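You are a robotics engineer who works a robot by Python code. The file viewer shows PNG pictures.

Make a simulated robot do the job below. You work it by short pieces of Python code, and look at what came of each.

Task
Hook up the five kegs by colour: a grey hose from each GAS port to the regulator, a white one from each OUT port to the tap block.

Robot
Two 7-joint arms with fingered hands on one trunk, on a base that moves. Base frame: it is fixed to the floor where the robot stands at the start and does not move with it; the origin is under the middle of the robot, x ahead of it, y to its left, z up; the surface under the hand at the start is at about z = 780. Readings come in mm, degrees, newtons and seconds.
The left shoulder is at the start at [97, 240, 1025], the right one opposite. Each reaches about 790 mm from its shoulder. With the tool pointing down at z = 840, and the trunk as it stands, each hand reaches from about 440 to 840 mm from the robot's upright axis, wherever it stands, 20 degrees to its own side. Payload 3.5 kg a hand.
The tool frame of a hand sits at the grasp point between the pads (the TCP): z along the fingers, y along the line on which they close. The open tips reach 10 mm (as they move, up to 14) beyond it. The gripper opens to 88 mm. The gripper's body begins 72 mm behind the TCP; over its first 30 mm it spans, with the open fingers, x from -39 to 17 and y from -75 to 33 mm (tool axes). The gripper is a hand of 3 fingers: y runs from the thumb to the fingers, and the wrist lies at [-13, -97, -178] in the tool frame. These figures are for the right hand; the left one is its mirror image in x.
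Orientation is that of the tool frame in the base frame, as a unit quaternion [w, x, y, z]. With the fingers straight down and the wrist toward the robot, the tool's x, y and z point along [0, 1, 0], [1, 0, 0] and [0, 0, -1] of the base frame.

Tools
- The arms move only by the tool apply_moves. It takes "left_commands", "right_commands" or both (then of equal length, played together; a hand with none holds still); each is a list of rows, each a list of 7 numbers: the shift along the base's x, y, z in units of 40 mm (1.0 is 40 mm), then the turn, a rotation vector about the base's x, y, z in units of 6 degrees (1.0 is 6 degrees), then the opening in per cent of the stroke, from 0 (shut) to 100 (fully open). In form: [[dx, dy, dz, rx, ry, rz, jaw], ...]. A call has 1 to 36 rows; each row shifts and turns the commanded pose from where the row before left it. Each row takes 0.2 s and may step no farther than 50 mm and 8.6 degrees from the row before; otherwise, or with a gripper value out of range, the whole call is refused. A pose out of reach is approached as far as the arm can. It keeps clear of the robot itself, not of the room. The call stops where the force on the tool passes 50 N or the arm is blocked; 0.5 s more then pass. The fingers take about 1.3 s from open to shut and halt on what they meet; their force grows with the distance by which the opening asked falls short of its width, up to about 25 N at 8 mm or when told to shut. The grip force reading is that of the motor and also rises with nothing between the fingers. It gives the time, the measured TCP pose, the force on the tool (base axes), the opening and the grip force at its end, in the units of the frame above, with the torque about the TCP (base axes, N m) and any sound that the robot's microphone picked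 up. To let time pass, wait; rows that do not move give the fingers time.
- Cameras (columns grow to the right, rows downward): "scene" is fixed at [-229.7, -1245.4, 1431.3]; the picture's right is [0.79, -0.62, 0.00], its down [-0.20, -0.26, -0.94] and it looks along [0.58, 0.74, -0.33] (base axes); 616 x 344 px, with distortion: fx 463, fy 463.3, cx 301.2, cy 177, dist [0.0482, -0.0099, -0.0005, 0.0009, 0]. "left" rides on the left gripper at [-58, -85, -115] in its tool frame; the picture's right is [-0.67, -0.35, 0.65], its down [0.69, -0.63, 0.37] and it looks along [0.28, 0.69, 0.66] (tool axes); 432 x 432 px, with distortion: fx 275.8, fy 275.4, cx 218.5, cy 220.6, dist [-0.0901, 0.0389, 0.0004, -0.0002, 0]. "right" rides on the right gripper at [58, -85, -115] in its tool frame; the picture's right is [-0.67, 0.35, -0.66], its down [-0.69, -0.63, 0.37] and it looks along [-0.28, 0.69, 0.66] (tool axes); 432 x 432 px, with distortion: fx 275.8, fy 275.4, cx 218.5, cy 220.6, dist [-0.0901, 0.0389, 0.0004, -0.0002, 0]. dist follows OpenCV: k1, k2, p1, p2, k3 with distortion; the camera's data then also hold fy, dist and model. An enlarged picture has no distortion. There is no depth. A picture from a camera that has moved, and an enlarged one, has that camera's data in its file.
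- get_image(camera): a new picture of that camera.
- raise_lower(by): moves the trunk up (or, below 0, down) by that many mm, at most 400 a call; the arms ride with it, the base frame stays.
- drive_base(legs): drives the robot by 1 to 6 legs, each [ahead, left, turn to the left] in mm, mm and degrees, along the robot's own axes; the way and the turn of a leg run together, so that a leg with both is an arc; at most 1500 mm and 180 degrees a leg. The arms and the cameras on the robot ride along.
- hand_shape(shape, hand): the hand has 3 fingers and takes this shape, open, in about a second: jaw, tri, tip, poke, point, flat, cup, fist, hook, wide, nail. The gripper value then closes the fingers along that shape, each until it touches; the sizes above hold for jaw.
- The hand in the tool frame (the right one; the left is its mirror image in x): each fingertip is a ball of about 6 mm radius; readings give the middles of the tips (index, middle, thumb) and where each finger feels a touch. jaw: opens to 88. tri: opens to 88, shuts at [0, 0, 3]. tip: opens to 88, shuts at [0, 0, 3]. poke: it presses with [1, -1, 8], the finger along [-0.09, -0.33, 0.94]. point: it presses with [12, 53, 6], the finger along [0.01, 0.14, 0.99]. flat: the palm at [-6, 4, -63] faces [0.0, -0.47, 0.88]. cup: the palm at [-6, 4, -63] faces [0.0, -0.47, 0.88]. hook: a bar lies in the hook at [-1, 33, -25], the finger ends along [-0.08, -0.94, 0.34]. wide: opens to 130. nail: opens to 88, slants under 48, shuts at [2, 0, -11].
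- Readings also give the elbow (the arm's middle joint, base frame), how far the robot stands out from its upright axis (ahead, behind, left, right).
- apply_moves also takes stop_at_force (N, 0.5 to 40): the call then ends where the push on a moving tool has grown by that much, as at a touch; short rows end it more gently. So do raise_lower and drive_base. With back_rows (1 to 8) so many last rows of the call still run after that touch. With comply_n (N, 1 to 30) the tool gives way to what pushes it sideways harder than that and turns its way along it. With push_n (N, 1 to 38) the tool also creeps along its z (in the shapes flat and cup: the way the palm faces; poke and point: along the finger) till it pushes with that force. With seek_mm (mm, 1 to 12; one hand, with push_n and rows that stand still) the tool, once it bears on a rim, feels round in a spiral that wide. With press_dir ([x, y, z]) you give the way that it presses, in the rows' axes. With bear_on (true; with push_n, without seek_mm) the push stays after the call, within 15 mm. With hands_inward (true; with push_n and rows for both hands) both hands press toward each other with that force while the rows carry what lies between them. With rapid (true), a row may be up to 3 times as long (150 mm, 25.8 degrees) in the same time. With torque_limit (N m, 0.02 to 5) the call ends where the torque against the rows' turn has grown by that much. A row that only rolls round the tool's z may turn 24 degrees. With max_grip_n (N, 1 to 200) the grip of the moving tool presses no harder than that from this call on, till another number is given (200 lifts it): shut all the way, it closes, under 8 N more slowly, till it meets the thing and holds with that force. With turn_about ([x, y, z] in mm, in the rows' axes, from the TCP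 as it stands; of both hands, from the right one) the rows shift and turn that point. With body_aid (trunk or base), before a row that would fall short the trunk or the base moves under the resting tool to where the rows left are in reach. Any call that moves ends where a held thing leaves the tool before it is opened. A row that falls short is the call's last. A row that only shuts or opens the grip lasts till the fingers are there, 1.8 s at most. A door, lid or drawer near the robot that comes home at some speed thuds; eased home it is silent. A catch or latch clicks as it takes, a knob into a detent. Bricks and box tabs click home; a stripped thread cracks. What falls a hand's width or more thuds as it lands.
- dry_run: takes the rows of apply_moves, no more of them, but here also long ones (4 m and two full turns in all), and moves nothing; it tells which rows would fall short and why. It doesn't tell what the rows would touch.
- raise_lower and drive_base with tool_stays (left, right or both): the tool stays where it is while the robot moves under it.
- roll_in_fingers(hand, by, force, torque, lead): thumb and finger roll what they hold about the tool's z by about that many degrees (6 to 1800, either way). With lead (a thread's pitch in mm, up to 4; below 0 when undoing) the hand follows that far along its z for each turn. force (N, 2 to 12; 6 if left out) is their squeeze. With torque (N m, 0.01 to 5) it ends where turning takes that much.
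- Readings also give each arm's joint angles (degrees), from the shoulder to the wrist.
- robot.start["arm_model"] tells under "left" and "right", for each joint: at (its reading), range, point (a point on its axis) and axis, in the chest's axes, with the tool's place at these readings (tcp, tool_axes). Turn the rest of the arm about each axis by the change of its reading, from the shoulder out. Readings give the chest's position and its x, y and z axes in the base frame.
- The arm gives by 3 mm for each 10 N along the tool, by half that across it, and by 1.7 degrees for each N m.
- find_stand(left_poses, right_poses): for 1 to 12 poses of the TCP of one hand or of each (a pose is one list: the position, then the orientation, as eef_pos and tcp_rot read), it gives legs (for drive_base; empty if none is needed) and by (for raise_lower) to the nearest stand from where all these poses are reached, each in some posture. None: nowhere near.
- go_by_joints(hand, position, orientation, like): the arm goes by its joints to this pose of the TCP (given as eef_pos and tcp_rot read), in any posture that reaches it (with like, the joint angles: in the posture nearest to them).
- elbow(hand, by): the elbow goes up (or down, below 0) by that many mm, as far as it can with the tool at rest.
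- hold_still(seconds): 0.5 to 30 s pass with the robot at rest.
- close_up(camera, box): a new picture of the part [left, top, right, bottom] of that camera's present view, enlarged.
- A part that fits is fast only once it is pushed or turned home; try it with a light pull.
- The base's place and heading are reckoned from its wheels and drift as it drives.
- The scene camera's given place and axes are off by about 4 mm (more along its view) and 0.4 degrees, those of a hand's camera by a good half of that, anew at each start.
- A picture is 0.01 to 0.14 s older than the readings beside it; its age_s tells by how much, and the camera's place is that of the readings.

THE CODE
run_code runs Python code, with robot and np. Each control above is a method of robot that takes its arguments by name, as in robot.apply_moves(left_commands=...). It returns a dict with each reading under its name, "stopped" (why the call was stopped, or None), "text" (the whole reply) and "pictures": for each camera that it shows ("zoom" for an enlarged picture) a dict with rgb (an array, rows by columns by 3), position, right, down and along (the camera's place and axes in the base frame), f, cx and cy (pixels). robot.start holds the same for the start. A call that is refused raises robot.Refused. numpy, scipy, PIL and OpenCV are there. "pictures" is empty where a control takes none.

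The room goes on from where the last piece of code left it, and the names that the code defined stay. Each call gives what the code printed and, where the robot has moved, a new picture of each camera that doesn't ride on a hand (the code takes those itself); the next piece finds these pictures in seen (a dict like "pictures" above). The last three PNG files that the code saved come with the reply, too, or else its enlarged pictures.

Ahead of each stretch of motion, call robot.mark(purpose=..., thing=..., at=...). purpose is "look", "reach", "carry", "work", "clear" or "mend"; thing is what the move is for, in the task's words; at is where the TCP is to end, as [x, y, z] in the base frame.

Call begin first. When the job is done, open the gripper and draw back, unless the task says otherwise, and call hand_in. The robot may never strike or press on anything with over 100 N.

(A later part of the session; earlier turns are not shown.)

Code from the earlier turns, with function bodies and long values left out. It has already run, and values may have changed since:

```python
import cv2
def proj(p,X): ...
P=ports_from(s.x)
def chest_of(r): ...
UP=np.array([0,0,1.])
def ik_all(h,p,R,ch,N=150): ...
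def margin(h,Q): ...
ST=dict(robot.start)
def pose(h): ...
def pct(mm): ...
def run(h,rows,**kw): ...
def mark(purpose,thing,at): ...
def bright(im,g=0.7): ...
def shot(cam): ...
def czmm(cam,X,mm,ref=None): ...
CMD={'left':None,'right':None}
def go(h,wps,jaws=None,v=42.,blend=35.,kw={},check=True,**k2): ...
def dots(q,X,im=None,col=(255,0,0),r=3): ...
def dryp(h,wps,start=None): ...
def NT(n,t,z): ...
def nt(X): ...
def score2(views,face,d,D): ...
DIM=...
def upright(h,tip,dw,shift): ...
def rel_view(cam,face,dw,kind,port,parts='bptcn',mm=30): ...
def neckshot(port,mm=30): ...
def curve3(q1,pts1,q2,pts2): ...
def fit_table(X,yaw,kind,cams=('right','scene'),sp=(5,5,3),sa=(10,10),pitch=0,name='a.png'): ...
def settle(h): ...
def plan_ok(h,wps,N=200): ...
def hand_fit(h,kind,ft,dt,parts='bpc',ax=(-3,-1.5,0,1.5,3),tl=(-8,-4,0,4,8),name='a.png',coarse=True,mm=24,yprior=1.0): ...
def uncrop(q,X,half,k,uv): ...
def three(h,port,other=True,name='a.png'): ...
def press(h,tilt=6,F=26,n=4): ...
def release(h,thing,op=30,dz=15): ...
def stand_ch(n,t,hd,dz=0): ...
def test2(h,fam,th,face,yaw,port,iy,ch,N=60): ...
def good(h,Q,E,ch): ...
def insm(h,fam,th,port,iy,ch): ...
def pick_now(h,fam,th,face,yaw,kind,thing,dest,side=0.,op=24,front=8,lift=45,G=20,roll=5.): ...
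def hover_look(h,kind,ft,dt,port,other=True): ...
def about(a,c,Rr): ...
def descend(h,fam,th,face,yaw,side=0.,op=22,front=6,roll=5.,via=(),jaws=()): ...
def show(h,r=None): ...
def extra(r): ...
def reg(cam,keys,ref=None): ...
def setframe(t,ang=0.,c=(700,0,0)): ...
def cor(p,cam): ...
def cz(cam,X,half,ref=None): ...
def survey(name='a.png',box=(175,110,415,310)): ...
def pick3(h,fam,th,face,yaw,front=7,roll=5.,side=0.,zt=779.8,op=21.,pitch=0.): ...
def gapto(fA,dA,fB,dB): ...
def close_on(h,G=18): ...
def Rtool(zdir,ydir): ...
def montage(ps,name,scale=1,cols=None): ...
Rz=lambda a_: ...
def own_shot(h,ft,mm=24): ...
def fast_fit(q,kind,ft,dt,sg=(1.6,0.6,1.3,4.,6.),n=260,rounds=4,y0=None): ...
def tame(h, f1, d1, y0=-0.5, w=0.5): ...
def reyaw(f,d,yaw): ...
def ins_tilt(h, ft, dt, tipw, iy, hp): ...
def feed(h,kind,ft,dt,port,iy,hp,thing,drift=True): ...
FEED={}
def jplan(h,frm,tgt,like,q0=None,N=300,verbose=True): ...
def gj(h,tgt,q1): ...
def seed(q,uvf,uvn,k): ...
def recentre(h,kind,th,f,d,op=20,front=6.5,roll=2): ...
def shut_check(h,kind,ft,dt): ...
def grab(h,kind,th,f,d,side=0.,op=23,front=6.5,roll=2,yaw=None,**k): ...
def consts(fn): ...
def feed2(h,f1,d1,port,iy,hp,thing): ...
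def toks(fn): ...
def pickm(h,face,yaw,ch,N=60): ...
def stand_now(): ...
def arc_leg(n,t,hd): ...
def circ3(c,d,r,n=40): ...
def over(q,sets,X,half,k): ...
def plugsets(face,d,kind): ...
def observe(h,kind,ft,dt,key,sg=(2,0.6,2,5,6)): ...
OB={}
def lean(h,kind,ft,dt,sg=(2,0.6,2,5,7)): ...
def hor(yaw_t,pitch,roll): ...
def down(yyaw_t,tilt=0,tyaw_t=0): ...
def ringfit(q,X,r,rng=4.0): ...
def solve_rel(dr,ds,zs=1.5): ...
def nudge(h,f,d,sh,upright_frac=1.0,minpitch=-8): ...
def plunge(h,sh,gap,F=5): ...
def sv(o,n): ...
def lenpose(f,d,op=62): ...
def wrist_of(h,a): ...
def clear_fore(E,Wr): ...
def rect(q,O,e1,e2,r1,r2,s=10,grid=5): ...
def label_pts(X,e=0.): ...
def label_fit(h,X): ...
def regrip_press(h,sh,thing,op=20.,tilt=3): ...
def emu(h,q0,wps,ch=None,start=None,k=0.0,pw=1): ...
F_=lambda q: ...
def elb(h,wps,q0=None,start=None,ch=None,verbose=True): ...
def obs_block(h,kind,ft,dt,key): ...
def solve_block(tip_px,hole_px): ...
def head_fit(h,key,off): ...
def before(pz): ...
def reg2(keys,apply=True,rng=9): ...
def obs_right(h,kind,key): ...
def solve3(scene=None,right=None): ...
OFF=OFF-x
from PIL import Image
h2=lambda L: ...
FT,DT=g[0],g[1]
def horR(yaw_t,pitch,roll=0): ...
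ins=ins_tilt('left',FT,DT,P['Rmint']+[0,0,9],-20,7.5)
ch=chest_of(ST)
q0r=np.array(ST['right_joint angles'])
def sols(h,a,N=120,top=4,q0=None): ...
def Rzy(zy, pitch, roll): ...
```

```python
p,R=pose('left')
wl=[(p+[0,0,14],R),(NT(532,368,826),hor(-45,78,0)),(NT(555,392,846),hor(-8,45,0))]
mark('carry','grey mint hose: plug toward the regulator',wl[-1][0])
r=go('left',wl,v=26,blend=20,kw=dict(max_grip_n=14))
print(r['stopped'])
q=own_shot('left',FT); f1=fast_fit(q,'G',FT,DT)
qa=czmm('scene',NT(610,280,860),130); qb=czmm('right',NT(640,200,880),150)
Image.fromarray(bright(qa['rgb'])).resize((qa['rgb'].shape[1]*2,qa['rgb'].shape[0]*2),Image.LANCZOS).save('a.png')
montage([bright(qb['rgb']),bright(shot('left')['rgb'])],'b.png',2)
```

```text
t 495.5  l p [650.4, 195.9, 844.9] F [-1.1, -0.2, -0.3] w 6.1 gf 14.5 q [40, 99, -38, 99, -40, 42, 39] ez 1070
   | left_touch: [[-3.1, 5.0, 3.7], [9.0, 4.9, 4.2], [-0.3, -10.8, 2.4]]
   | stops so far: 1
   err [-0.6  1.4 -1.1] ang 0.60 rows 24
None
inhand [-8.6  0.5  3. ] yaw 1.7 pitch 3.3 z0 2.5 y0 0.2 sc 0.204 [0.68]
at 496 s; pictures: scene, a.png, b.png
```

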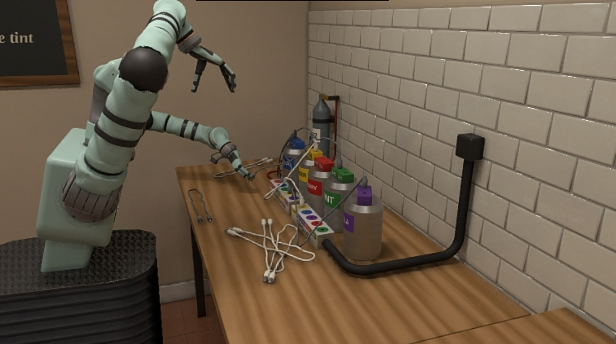

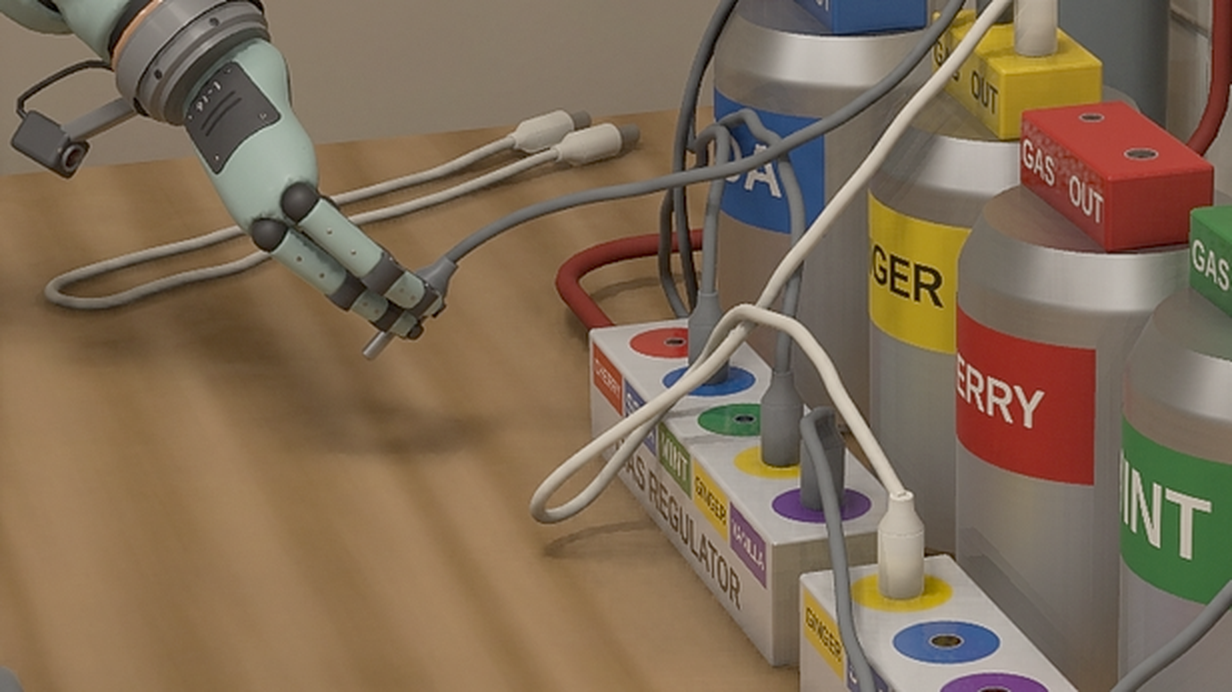

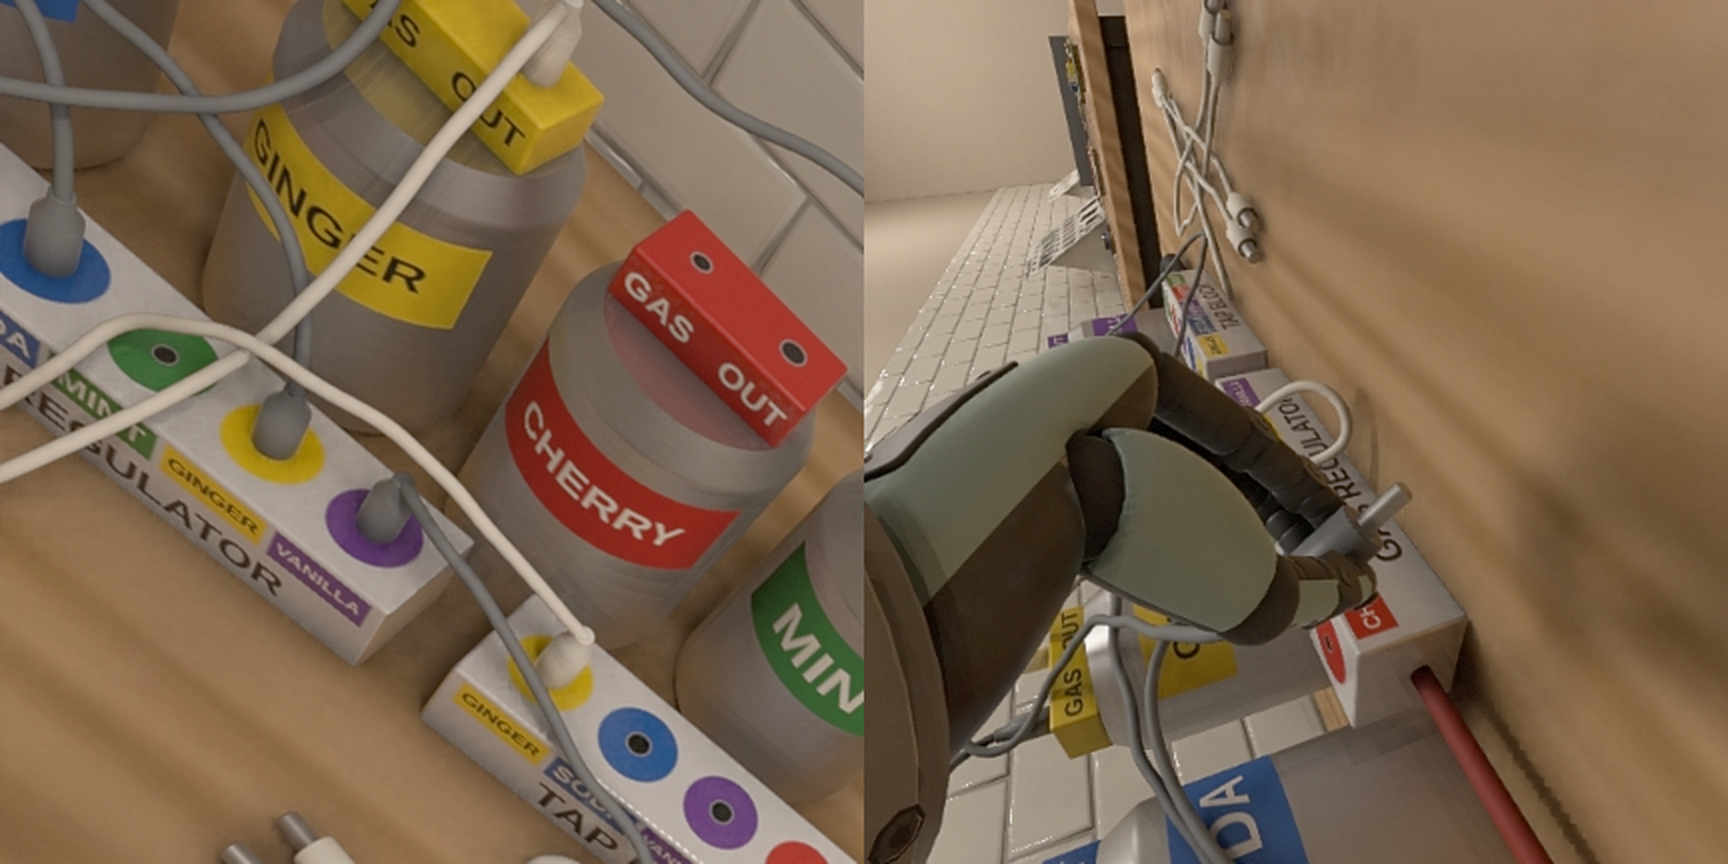

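```python
Image.fromarray(FEED['im']).save('b.png')
Rg=horR(20,60,45); G0=(NT(602,274,800),Rg)
wr=[(G0[0]-Rg[:,2]*150+[0,0,30],Rg),(G0[0]-Rg[:,2]*55,Rg)]
if dryp('right',wr+[G0]):
    CMD['right']=None
    mark('reach','white ginger hose: hold its loop aside from the mint port',G0[0])
    r=go('right',wr,jaws=[pct(50),pct(42)],v=40)
qa=czmm('scene',NT(600,275,830),70); qb=shot('right'); qc=czmm('left',NT(595,275,810),60)
montage([bright(qa['rgb']),bright(qb['rgb']),bright(qc['rgb'])],'a.png',1.3)
```

```text
v 42 14 every row is in reach
right fingertips at the last pose, as now bent (base frame): [[683.0, 105.0, 815.0], [693.0, 96.0, 820.0], [627.0, 31.0, 783.0]]
t 499.2  r p [629.7, 66.0, 846.8] F [-0.6, 0.1, 0.3] w 41.6 gf 0.1 q [110, 9, -89, 66, -146, 31, -148] ez 1042
   | left_touch: [[-2.8, 5.2, 4.0], [9.0, 5.0, 4.5], [-0.2, -10.4, 3.4]]
   | stops so far: 1
   err [-0.8 -1.  -0.8] ang 0.26 rows 16
at 500 s; pictures: scene, b.png, a.png
```

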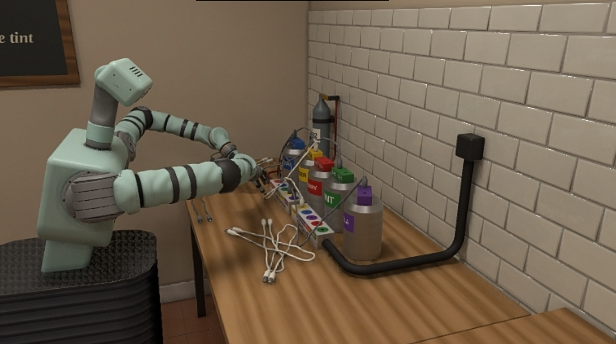

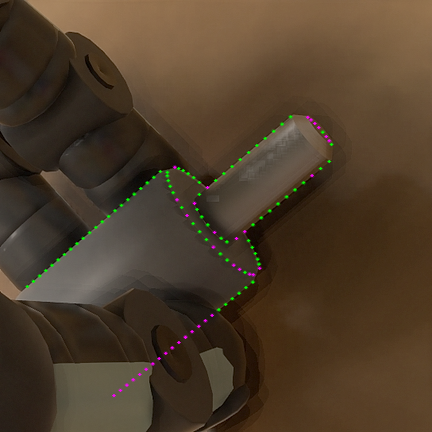

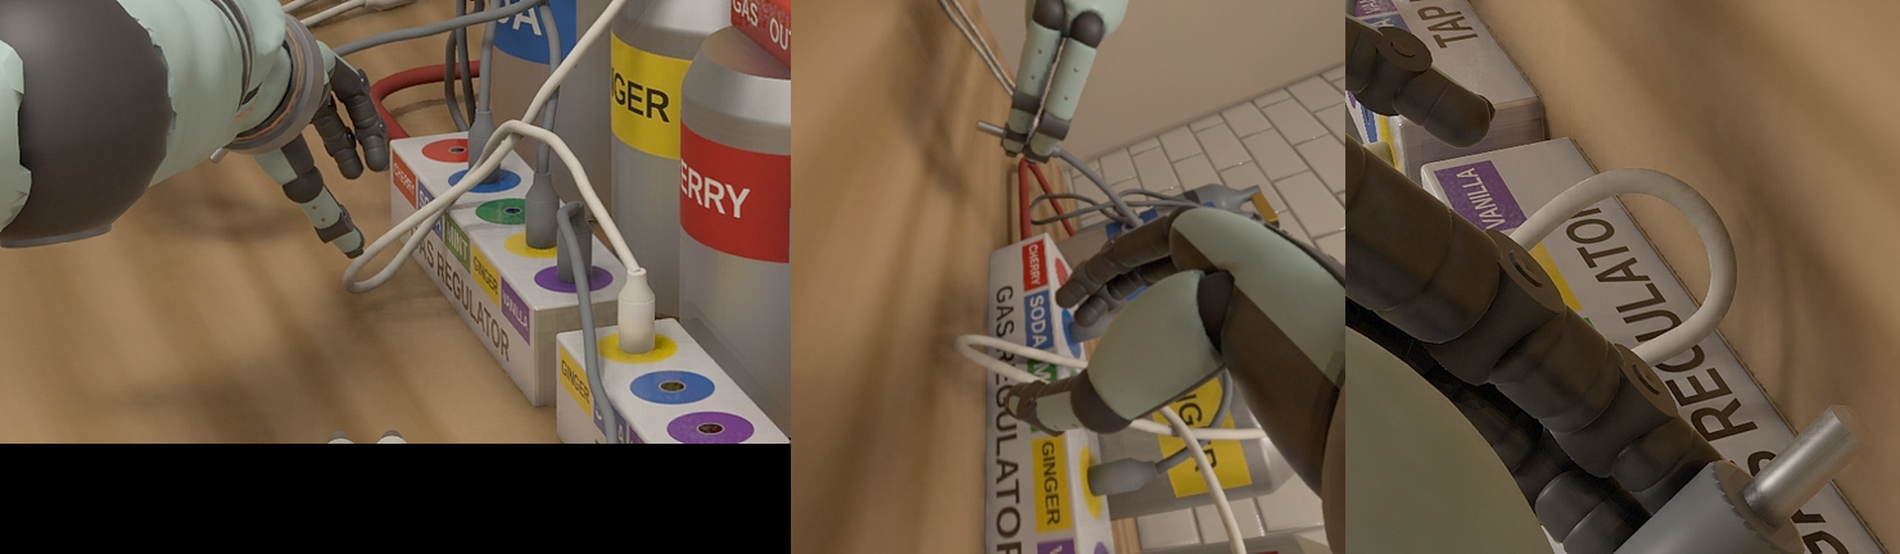

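```python
k=1.284
S=lambda L:[(u/k,v/k) for u,v in L]; Rr=lambda L:[((u-791)/k,v/k) for u,v in L]; Lf=lambda L:[((u-1345.6)/k,v/k) for u,v in L]
sc=S([(470,178),(430,207),(390,238),(360,260),(349,275),(350,286),(366,286),(392,267),(412,240),(432,216)])
lf=Lf([(1650,355),(1690,335),(1715,300),(1724,255),(1712,215),(1680,188),(1635,181),(1590,190),(1550,215),(1522,238)])
c=curve3(qc,lf,qa,sc); print(c)
pts=[NT(*x[0]) for x in c if len(x)]
for X in pts: print(nt(X).round(), (Rg.T@(X-G0[0])).round())
```

```text
[[array([602., 295., 813.]), array([607., 287., 810.])], [array([595., 300., 806.]), array([602., 290., 802.])], [array([587., 301., 801.]), array([595., 290., 796.]), array([595., 290., 796.])], [array([581., 295., 797.]), array([586., 287., 792.]), array([587., 287., 793.])], [array([577., 285., 795.])], [array([575., 275., 798.])], [array([574., 270., 806.]), array([579., 261., 803.])], [array([577., 265., 815.]), array([584., 253., 811.])], [array([585., 259., 823.]), array([591., 248., 819.])], [array([591., 256., 829.]), array([596., 247., 826.]), array([596., 247., 826.])]]
[602. 295. 813.] [ 5. 23. -8.]
[595. 300. 806.] [15. 23. -4.]
[587. 301. 801.] [24. 19. -3.]
[581. 295. 797.] [28. 10. -4.]
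[577. 285. 795.] [27. -0. -6.]
[575. 275. 798.] [ 23.  -9. -11.]
[574. 270. 806.] [ 19. -11. -19.]
[577. 265. 815.] [ 11. -11. -26.]
[585. 259. 823.] [ -1. -11. -30.]
[591. 256. 829.] [ -9.  -9. -33.]
at 500 s; pictures: none, as the robot has not moved
```

```python
qb2=czmm('right',NT(595,270,815),55)
im=bright(qb2['rgb'])
for x in c:
    for j,xx in enumerate(x): im=dots(qb2,NT(*xx)[None],im,col=(255,0,0) if j==0 else (0,0,255),r=2)
Image.fromarray(np.asarray(im)).resize((864,864),Image.LANCZOS).save('a.png')
```

```text
at 503 s; pictures: a.png
```

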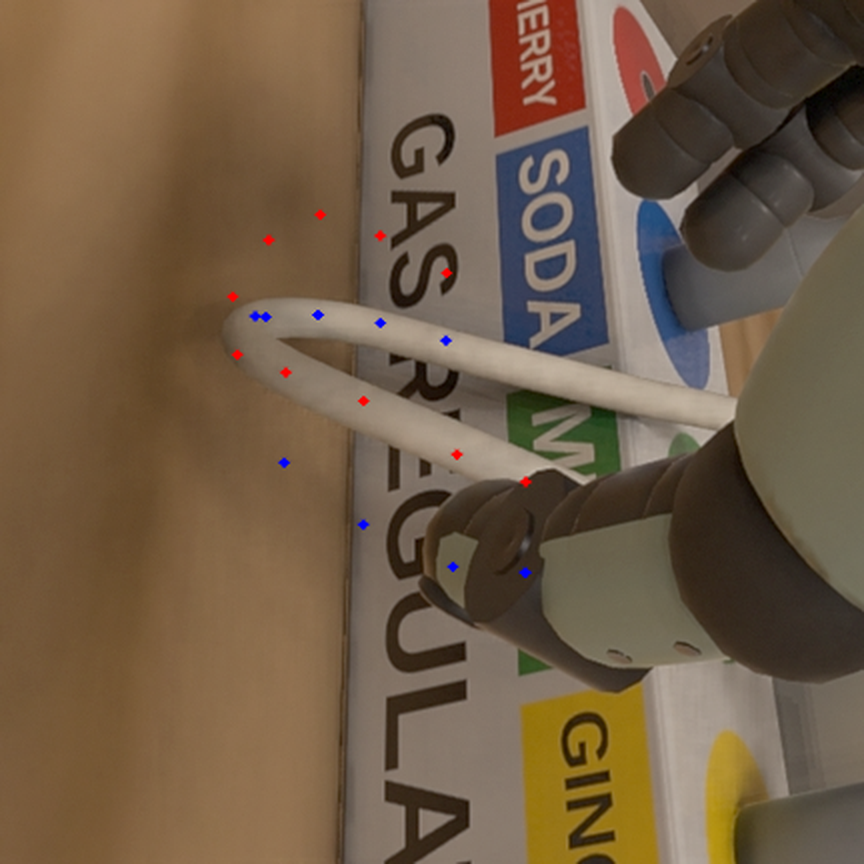

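```python
G1=(G0[0]+Rg@[0,-11,-15],Rg); print(nt(G1[0]))
mark('reach','white ginger hose: hold its loop aside from the mint port',G1[0])
r=go('right',[(G1[0]-Rg[:,2]*22,Rg),G1],jaws=[pct(24),pct(22)],v=18,blend=10)
r=run('right',[[0,0,0,0,0,0,0]],max_grip_n=8); CMD['right']=None
qb2=czmm('right',G1[0],55); qa=czmm('scene',NT(600,275,830),70); qc=czmm('left',NT(595,275,810),60)
montage([bright(qa['rgb']),bright(qb2['rgb']),bright(qc['rgb'])],'a.png',1.2)
```

```text
[591.3 261.8 809.1]
t 504.6  r p [641.9, 58.0, 811.8] F [-0.2, -0.5, 0.3] w 21.5 gf 0.1 q [106, 7, -90, 59, -146, 26, -148] ez 1017
   | left_touch: [[-5.8, 5.1, 4.2], [9.0, 5.8, 4.4], [-1.5, -10.1, 3.9]]
   | stops so far: 1
   err [-2.  -1.6  2.7] ang 0.21 rows 4
t 506.1  r p [642.0, 58.1, 811.8] F [0.3, 1.0, 0.2] w 0.0 gf 8.0 q [106, 7, -90, 59, -146, 26, -148] ez 1017
   | left_touch: [[-6.0, 5.0, 3.3], [10.1, 4.7, 2.8], [-2.5, -10.1, 3.3]]
   | stops so far: 1
at 506 s; pictures: scene, a.png
```

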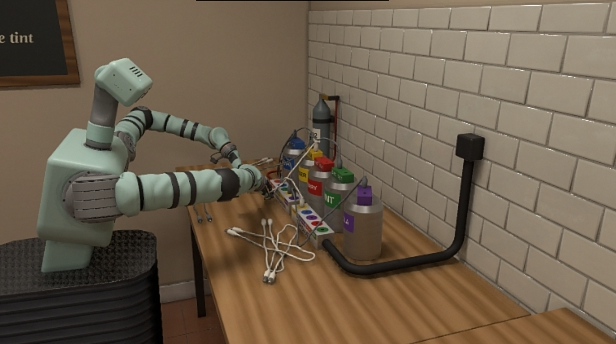

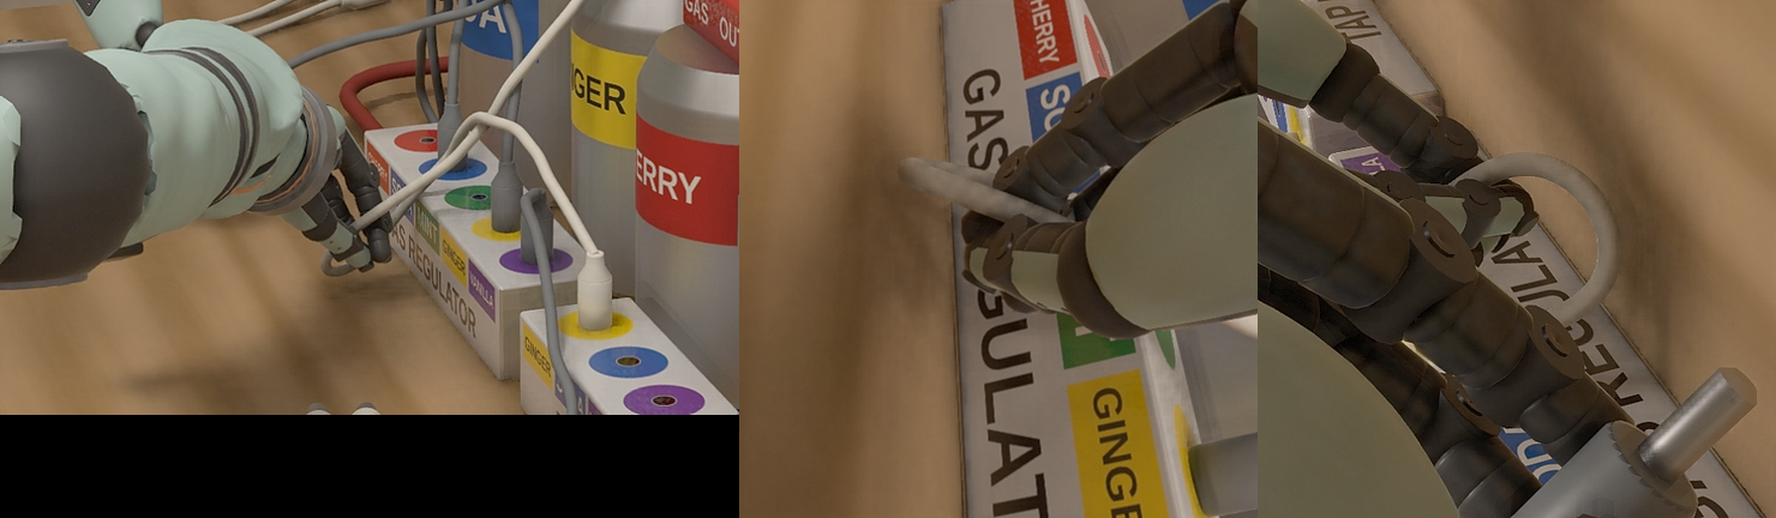

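```python
wr=[(NT(580,200,822),Rg),(NT(570,128,838),Rg)]
mark('carry','white ginger hose: hold its loop aside from the mint port',wr[-1][0])
r=go('right',wr,v=24,kw=dict(max_grip_n=8))
qb2=shot('right'); qa=czmm('scene',NT(620,220,860),110); qc=shot('left')
montage([bright(qa['rgb']),bright(qb2['rgb']),bright(qc['rgb'])],'a.png',1.2)
```

```text
t 508.5  r p [581.8, -59.6, 839.7] F [4.8, 1.6, 2.9] w 0.0 gf 7.9 q [103, 34, -89, 93, -156, 33, -144] ez 1045
   | left_touch: [[-6.1, 4.5, 3.7], [9.7, 5.4, 2.7], [-1.9, -9.5, 2.9]]
   | stops so far: 1
   err [0.7 0.9 1.7] ang 0.23 rows 8
at 508 s; pictures: scene, a.png
```

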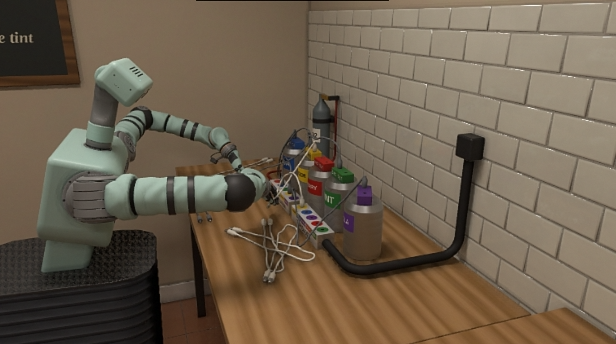

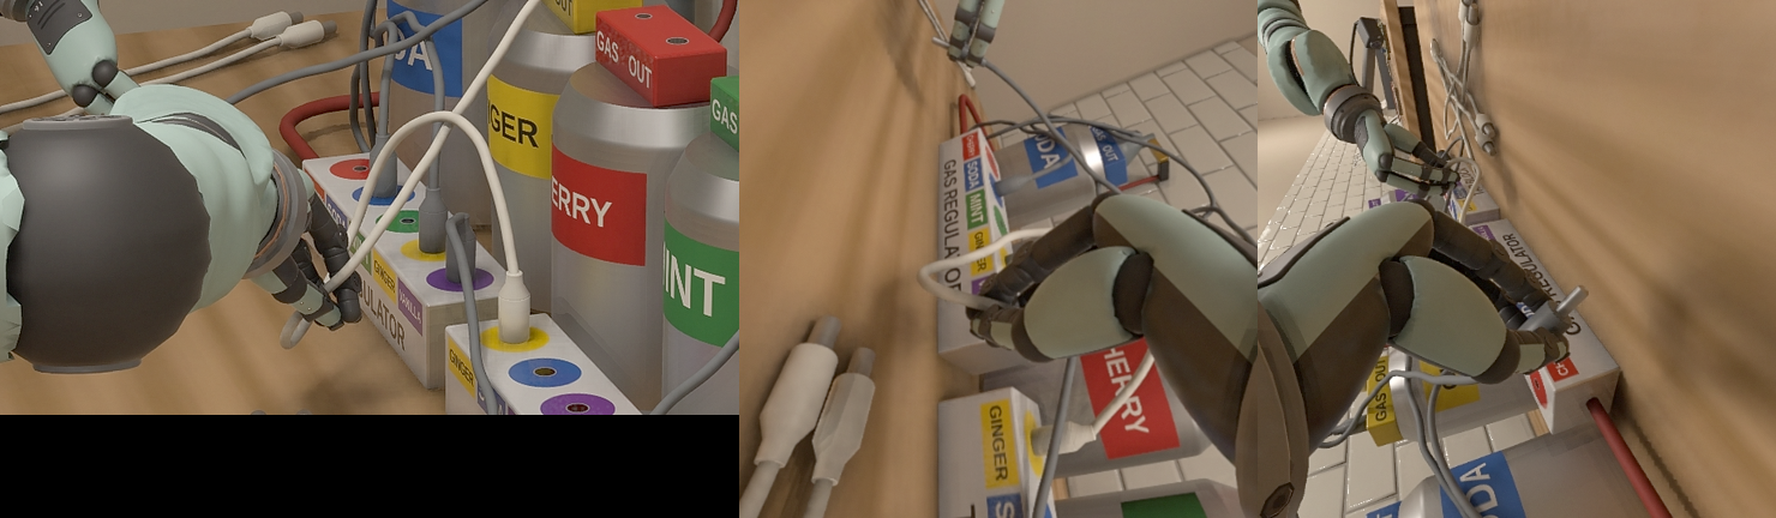

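```python
r=run('right',[[4/40,0.5/40,3/40,0,0,0,0]]*2); CMD['right']=None
FT,DT=tame('left',f1[0],f1[1]); print(FT,DT)
OFF=np.array([1.1,-1.8,-0.5])
ins=ins_tilt('left',FT,DT,P['Rmint']+OFF+[0,0,9],-20,7.5)
print(len(ins), nt(ins[0][0]))
wl=[(NT(598,312,868),hor(-3,22,0)),(ins[0][0]+NT(-14,4,6)-NT(0,0,0),ins[0][1]),ins[0]]
print(elb('left',wl)); ok=dryp('left',wl)
```

```text
t 509.4  r p [588.0, -59.4, 843.2] F [2.6, 1.1, 2.4] w 0.0 gf 7.8 q [104, 33, -89, 91, -153, 31, -145] ez 1051
   | left_touch: [[-6.3, 4.6, 3.4], [9.3, 5.6, 3.4], [-1.7, -9.8, 3.2]]
   | stops so far: 1
Traceback (most recent call last):
  File "code269", line 3, in <module>
    FT,DT=tame('left',f1[0],f1[1]); print(FT,DT)
    ^^^^^
ValueError: too many values to unpack (expected 2)
at 509 s; pictures: scene
```

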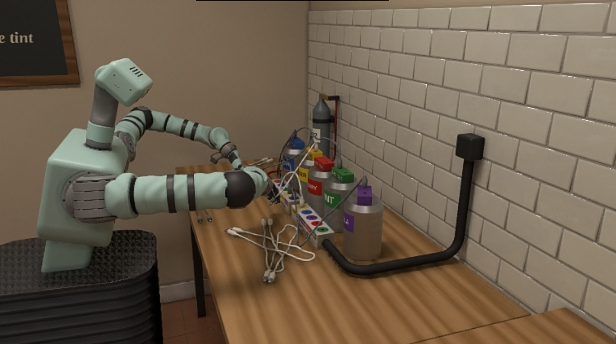

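```python
q=own_shot('left',FT); f1=fast_fit(q,'G',f1[0],f1[1]); print([type(x) for x in f1])
Image.fromarray(f1[2] if isinstance(f1[2],np.ndarray) and f1[2].ndim==3 else bright(q['rgb'])).save('a.png')
FT=tame('left',f1[0],f1[1]); DT=f1[1]; print(FT,DT)
OFF=np.array([1.1,-1.8,-0.5])
ins=ins_tilt('left',FT,DT,P['Rmint']+OFF+[0,0,9],-20,7.5)
print(len(ins), nt(ins[0][0]))
wl=[(NT(598,312,868),hor(-3,22,0)),(ins[0][0]+NT(-14,4,6)-NT(0,0,0),ins[0][1]),ins[0]]
print(elb('left',wl)); ok=dryp('left',wl)
print(toks(obs_block))
```

```text
inhand [-10.5   0.7   2.7] yaw 3.9 pitch 2.6 z0 2.2 y0 -0.0 sc 0.182 [0.61]
[<class 'numpy.ndarray'>, <class 'numpy.ndarray'>, <class 'numpy.ndarray'>, <class 'numpy.float64'>, <class 'float'>]
[-10.7   0.4   2.4] [-1.   0.1  0. ]
2 [655.2 263.  865.7]
  end [ 50.  74. -45. 101. -40.  -3.  29.] elbow [252. 524. 962.] min clear 129 min ez 962 err 0.0 margin 35
  end [ 51.  74. -45. 101. -45.  -3.  34.] elbow [253. 524. 964.] min clear 129 min ez 964 err 0.0 margin 35
  end [ 51.  74. -46. 101. -47.  -3.  36.] elbow [253. 524. 964.] min clear 129 min ez 964 err 0.0 margin 35
  end [ 51.  74. -46. 101. -47.  -3.  37.] elbow [253. 524. 965.] min clear 129 min ez 965 err 0.0 margin 35
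128.62700735098883
v 42 6 every row is in reach
left fingertips at the last pose, as now bent (base frame): [[704.0, 32.0, 859.0], [706.0, 31.0, 875.0], [711.0, 53.0, 864.0]]
k qs x0 y0 lean + NULL h, kind ft, dt (2, 0.6, 1.5, 4, 6) ('sg',) CALL_KW UNPACK_SEQUENCE f2, d1 dw pose + NULL h CALL UNPACK_SEQUENCE p, R p, R f2 @ + face P key BINARY_SUBSCR X key 0 BINARY_SUBSCR 'RT' CONTAINS_OP to L1 label_fit + NULL h, X OFF + CALL to L2 head_fit + NULL h, key OFF CALL UNPACK_SEQUENCE u, du dz, im face 15.6 dw * + X - OFF - tip print + NULL 'tip-port model' tip round + NULL|self 1 CALL 'pitch %.1f' np degrees + NULL|self np arcsin + NULL|self R (2, 2) BINARY_SUBSCR UNARY_NEGATIVE CALL CALL % CALL czmm + NULL 'scene' X BUILD_LIST (0, 0, 8) LIST_EXTEND + 12 CALL qs 8 k 45 hf np array + NULL|self np eye + NULL|self 3 CALL GET_ITER e SWAP BUILD_LIST SWAP GET_ITER to L4 e proj + NULL qs X e + None BINARY_SUBSCR CALL 0 BINARY_SUBSCR proj + NULL qs X None BINARY_SUBSCR CALL 0 BINARY_SUBSCR - LIST_APPEND to L3 END_FOR SWAP e CALL T k * J proj + NULL qs X BUILD_LIST (0, 0, 8) LIST_EXTEND + None BINARY_SUBSCR CALL 0 BINARY_SUBSCR uv0 int + NULL uv0 0 BINARY_SUBSCR hf - CALL int + NULL uv0 1 BINARY_SUBSCR hf - CALL SWAP x0 y0 k qs x0 y0 BUILD_TUPLE <code object <lambda> at 0x7f443bb20270, file "code216", line 28> MAKE_FUNCTION closure g print + NULL 'scene: tip px' g face OFF - dw 14.8 * + CALL round + NULL|self CALL 'hole px' g X CALL round + NULL|self CALL CALL OB update + NULL|self u, du dz tip J g face OFF - dw 14.8 * + CALL g X CALL f2, d1 qs ('u', 'du', 'dz', 'tip', 'Js', 'tpx', 'hpx', 'f', 'd', 'qs') CALL_KW plugsets + NULL face OFF - dw, kind CALL circ3 + NULL X UP DIM kind BINARY_SUBSCR 'r' BINARY_SUBSCR 1.0 + CALL (255, 0, 0) BUILD_TUPLE BUILD_LIST + sets over + NULL qs sets X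 BUILD_LIST (0, 0, 8) LIST_EXTEND + hf k CALL big np concatenate + NULL|self cv2 resize + NULL|self np asarray + NULL|self OB 'im' BINARY_SUBSCR CALL astype + NULL|self np uint8 CALL (360, 360) CALL cv2 resize + NULL|self im (360, 360) CALL BUILD_LIST 0 CALL side sv + NULL np concatenate + NULL|self big side BUILD_LIST 1 CALL 'a.png' CALL f2, d1 BUILD_TUPLE RETURN_VALUE SWAP SWAP e RERAISE
at 509 s; pictures: scene, a.png
```

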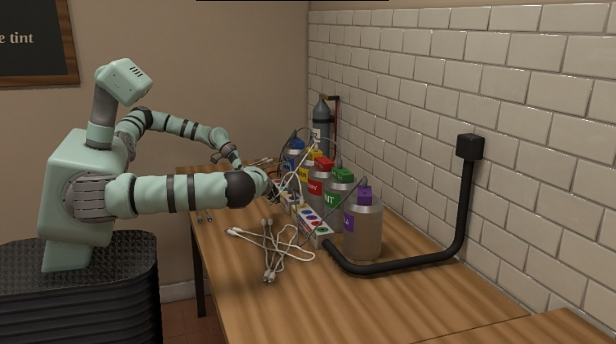

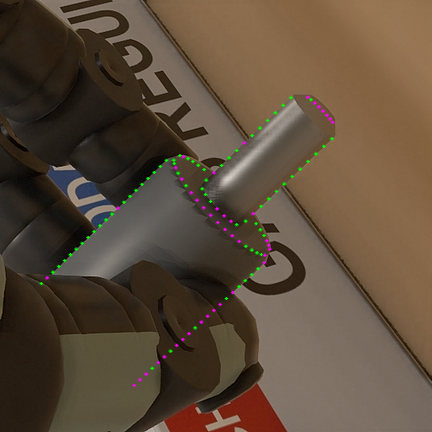

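```python
mark('carry','grey mint hose: plug to the regulator mint port',ins[0][0])
r=go('left',wl,v=24,blend=15,kw=dict(max_grip_n=14))
f2,d1=obs_block('left','G',FT,DT,'Rmint')
qb2=czmm('right',P['Rmint']+[0,0,12],30)
qa=czmm('scene',NT(650,260,900),110)
montage([bright(qb2['rgb']),bright(qa['rgb'])],'b.png',1.5)
```

```text
t 512.1  l p [706.0, 40.2, 864.5] F [0.3, 0.4, 0.3] w 5.4 gf 13.6 q [52, 75, -47, 103, -46, -5, 38] ez 971
   | left_touch: [[-6.1, 5.2, 4.0], [10.4, 4.3, 3.0], [-1.2, -9.5, 3.0]]
   | stops so far: 1
   err [ 1.1 -0.1 -1.2] ang 0.43 rows 12
inhand [-11.1  -2.7   1.8] yaw 1.2 pitch 1.2 z0 1.6 y0 -2.9 sc 0.198 [0.67]
dir [-0.092, 0.08, -0.993]
label: lateral 1.0 dz 1.0 sc 30.0 dir [0.83, 0.56, 0.0]
tip-port model [2.7 2.1 8. ] pitch 7.7
scene: tip px [378. 343.] hole px [366. 465.]
at 513 s; pictures: scene, a.png, b.png
```

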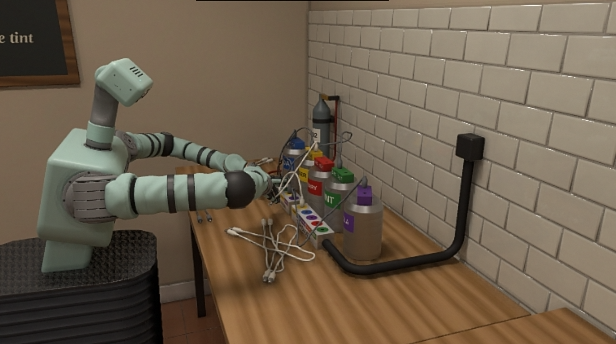

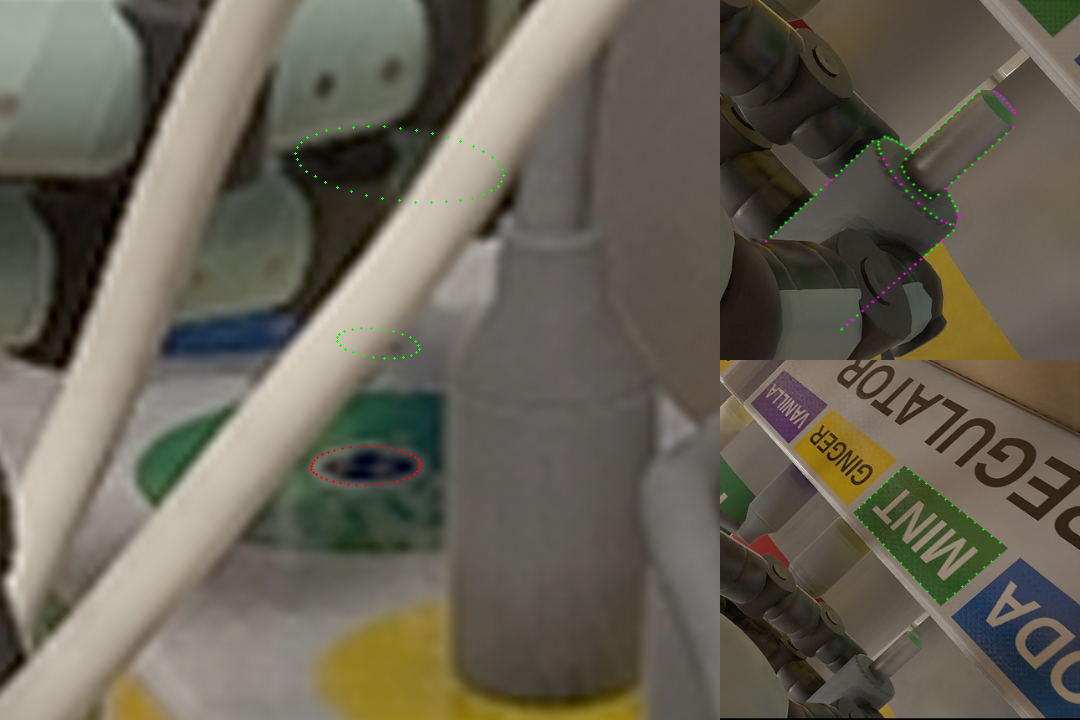

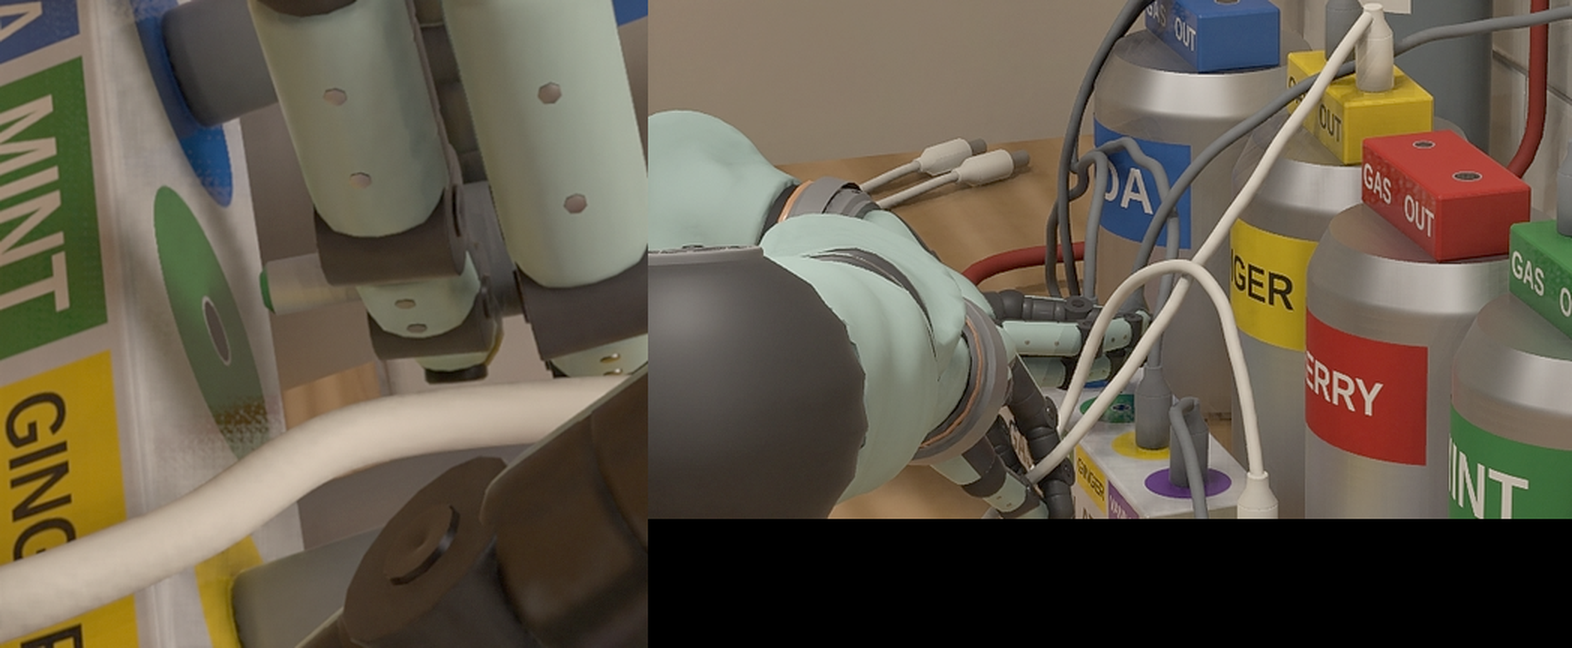

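```python
obs_right('left','G','Rmint')
print(toks(solve3)); print(toks(obs_right))
```

```text
right: tip px [421. 317.] hole px [ 32. 483.]
OB 'u' BINARY_SUBSCR 1.5 * BUILD_LIST (0, 0, 1.0) LIST_EXTEND BUILD_LIST A OB 'du' BINARY_SUBSCR UNARY_NEGATIVE 1.5 * OB 'dz' BINARY_SUBSCR UNARY_NEGATIVE BUILD_LIST y scene to L1 A list + NULL OB 'Js' BINARY_SUBSCR 12 / CALL += A, y list + NULL np array + NULL|self scene 0 BINARY_SUBSCR CALL OB 'tpx' BINARY_SUBSCR - np array + NULL|self scene 1 BINARY_SUBSCR CALL OB 'hpx' BINARY_SUBSCR - - 12 / CALL += y right to L2 A list + NULL OB 'Jr' BINARY_SUBSCR 12 / CALL += A, y list + NULL np array + NULL|self right 0 BINARY_SUBSCR CALL OB 'tpr' BINARY_SUBSCR - np array + NULL|self right 1 BINARY_SUBSCR CALL OB 'hpr' BINARY_SUBSCR - - 12 / CALL += y np array + NULL|self A CALL A np array + NULL|self y CALL y np linalg lstsq + NULL|self A, y None ('rcond',) CALL_KW 0 BINARY_SUBSCR x print + NULL 'resid' x round + NULL|self 1 CALL 'fit err' A, x @ y - round + NULL|self 1 CALL 'tip-hole' OB 'tip' BINARY_SUBSCR x + round + NULL|self 1 CALL CALL x OB 'tip' BINARY_SUBSCR x + BUILD_TUPLE RETURN_VALUE
k q x0 y0 P key BINARY_SUBSCR X czmm + NULL 'right' X BUILD_LIST (0, 0, 8) LIST_EXTEND + 12 CALL q 8 k 45 hf pose + NULL h CALL UNPACK_SEQUENCE p, R p, R OB 'f' BINARY_SUBSCR @ + face, R OB 'd' BINARY_SUBSCR @ dw np array + NULL|self np eye + NULL|self 3 CALL GET_ITER e SWAP BUILD_LIST SWAP GET_ITER to L2 e proj + NULL q X, e + None BINARY_SUBSCR CALL 0 BINARY_SUBSCR proj + NULL q X None BINARY_SUBSCR CALL 0 BINARY_SUBSCR - LIST_APPEND to L1 END_FOR SWAP e CALL T k * J proj + NULL q X BUILD_LIST (0, 0, 8) LIST_EXTEND + None BINARY_SUBSCR CALL 0 BINARY_SUBSCR uv0 int + NULL uv0 0 BINARY_SUBSCR hf - CALL int + NULL uv0 1 BINARY_SUBSCR hf - CALL SWAP x0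 y0 k q x0 y0 BUILD_TUPLE <code object <lambda> at 0x7f443bf3b750, file "code235", line 4> MAKE_FUNCTION closure g OB update + NULL|self J, g face OFF - dw 14.8 * + CALL g X CALL ('Jr', 'tpr', 'hpr') CALL_KW print + NULL 'right: tip px' OB 'tpr' BINARY_SUBSCR round + NULL|self CALL 'hole px' OB 'hpr' BINARY_SUBSCR round + NULL|self CALL CALL sv + NULL over + NULL q plugsets + NULL face OFF - dw, kind CALL circ3 + NULL X UP DIM kind BINARY_SUBSCR 'r' BINARY_SUBSCR 1.0 + CALL (255, 0, 0) BUILD_TUPLE circ3 + NULL X UP 18 60 CALL (255, 255, 0) BUILD_TUPLE BUILD_LIST + X BUILD_LIST (0, 0, 8) LIST_EXTEND + hf k CALL 'b.png' CALL None SWAP SWAP e RERAISE
at 513 s; pictures: b.png
```

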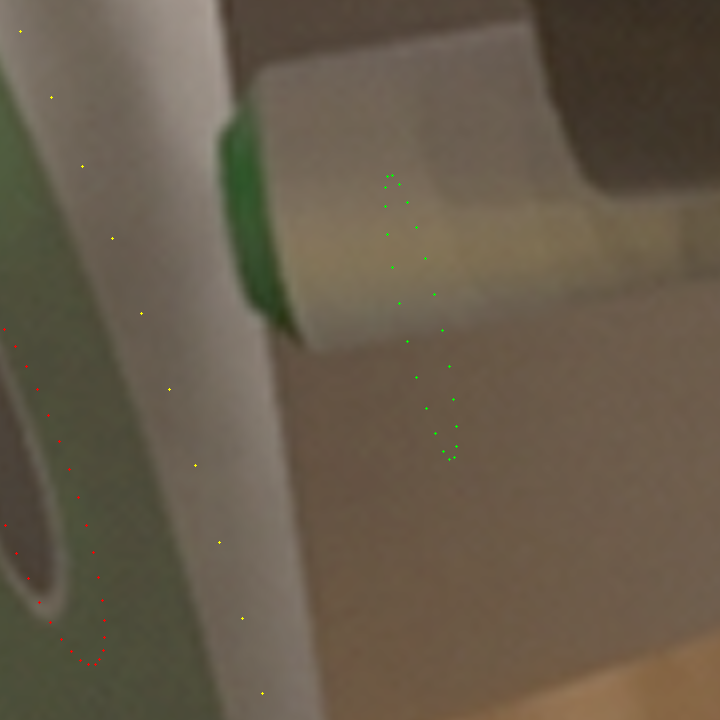

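```python
def obs_r2(h,kind,key,mm=17,o='right'):
    X=P[key]; q=czmm(o,X+[0,0,5],mm); p,R=pose(h); face=p+R@OB['f']; dw=R@OB['d']
    a=proj(q,X[None])[0]; J=np.array([proj(q,(X+e)[None])[0]-a for e in np.eye(3)]).T
    sc=np.linalg.svd(J)[1][0]; k=24/sc   # 24 px per mm in the picture shown
    c=proj(q,(X+[0,0,5])[None])[0]; M=np.array([[k,0,380-k*c[0]],[0,k,380-k*c[1]]])
    im=cv2.warpAffine(bright(q['rgb']),M,(760,760),flags=cv2.INTER_CUBIC)
    g=lambda Y:(proj(q,np.atleast_2d(Y))*k+M[:,2])
    tipc=face-OFF+dw*14.8
    for pts,col in ((circ3(tipc,dw,DIM[kind]['r']),(0,255,0)),(circ3(X,UP,DIM[kind]['r']+1.0),(255,0,0))):
        for u in g(pts): cv2.circle(im,(int(round(u[0])),int(round(u[1]))),1,col,-1)
    OB.update(Jr=J*k/2,tpr=g(tipc)[0]/2,hpr=g(X)[0]/2)
    print('right: tip px',g(tipc)[0].round(),'hole px',g(X)[0].round()); Image.fromarray(im).save('b.png')
def solve4(scene=None,right=None):
    return solve3(scene=scene,right=None if right is None else (np.array(right[0])/2,np.array(right[1])/2))
obs_r2('left','G','Rmint'); print(DIM)
```

```text
right: tip px [474. 331.] hole px [269. 418.]
{'G': {'R': 8.0, 'r': 3.2, 'pin': 15.6, 'L': 23.5, 'T': 30.5, 'N': 35.5, 'rn': 4.3, 'ch': 0.8}, 'W': {'R': 8.0, 'r': 4.75, 'pin': 15.6, 'L': 23.5, 'T': 30.5, 'N': 35.5, 'rn': 4.3, 'ch': 0.8}}
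at 513 s; pictures: b.png
```

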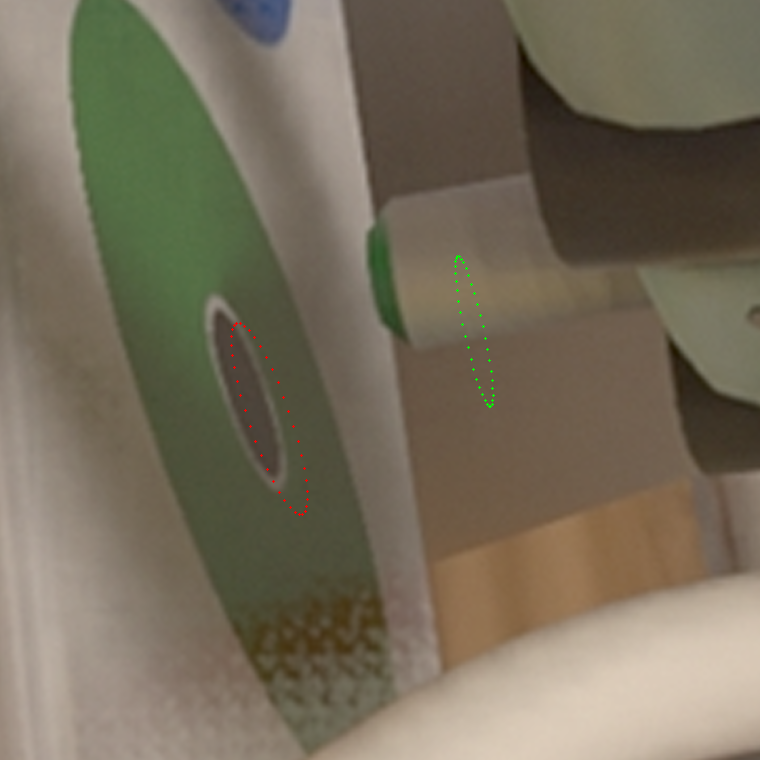

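```python
x,e=solve4(right=((403,272),(246,393)))
print('scene pred tip',OB['tpx']+OB['Js']@x)
print(OB['u'],OB['Jr'])
```

```text
resid [-2.   1.2 -1.1] fit err [-0.  -0.1  0.1 -0. ] tip-hole [0.6 3.3 7. ]
scene pred tip [347.  357.5]
[0.8 0.6 0. ] [[  3.8  -2.5  11. ]
 [  4.1 -10.6  -3.8]]
at 513 s; pictures: none, as the robot has not moved
```

```python
mark('work','grey mint hose: plug into the regulator mint port',pose('left')[0]+[0,-3,-22])
nudge('left',f2,d1,[-e[0],-e[1],3.5-e[2]],upright_frac=0.6,minpitch=3.5); OFF=OFF-x
f2,d1=obs_block('left','G',f2,d1,'Rmint'); obs_r2('left','G','Rmint')
```

```text
t 513.8  l p [703.6, 39.7, 861.2] F [0.1, 0.2, 0.0] w 5.5 gf 14.3 q [43, 68, -36, 102, -53, -2, 34] ez 928
   | left_touch: [[-5.9, 5.4, 3.4], [10.0, 5.3, 3.1], [-0.7, -9.9, 3.2]]
   | stops so far: 1
inhand [-11.   -0.1   2.8] yaw -1.7 pitch -2.8 z0 3.4 y0 0.2 sc 0.192 [0.6]
dir [-0.089, 0.1, -0.991]
label: lateral -1.0 dz -0.8 sc 22.0 dir [0.82, 0.58, 0.0]
tip-port model [-2.7  2.   3.1] pitch 4.0
scene: tip px [323. 419.] hole px [366. 465.]
right: tip px [325. 325.] hole px [269. 418.]
at 514 s; pictures: scene, a.png, b.png
```

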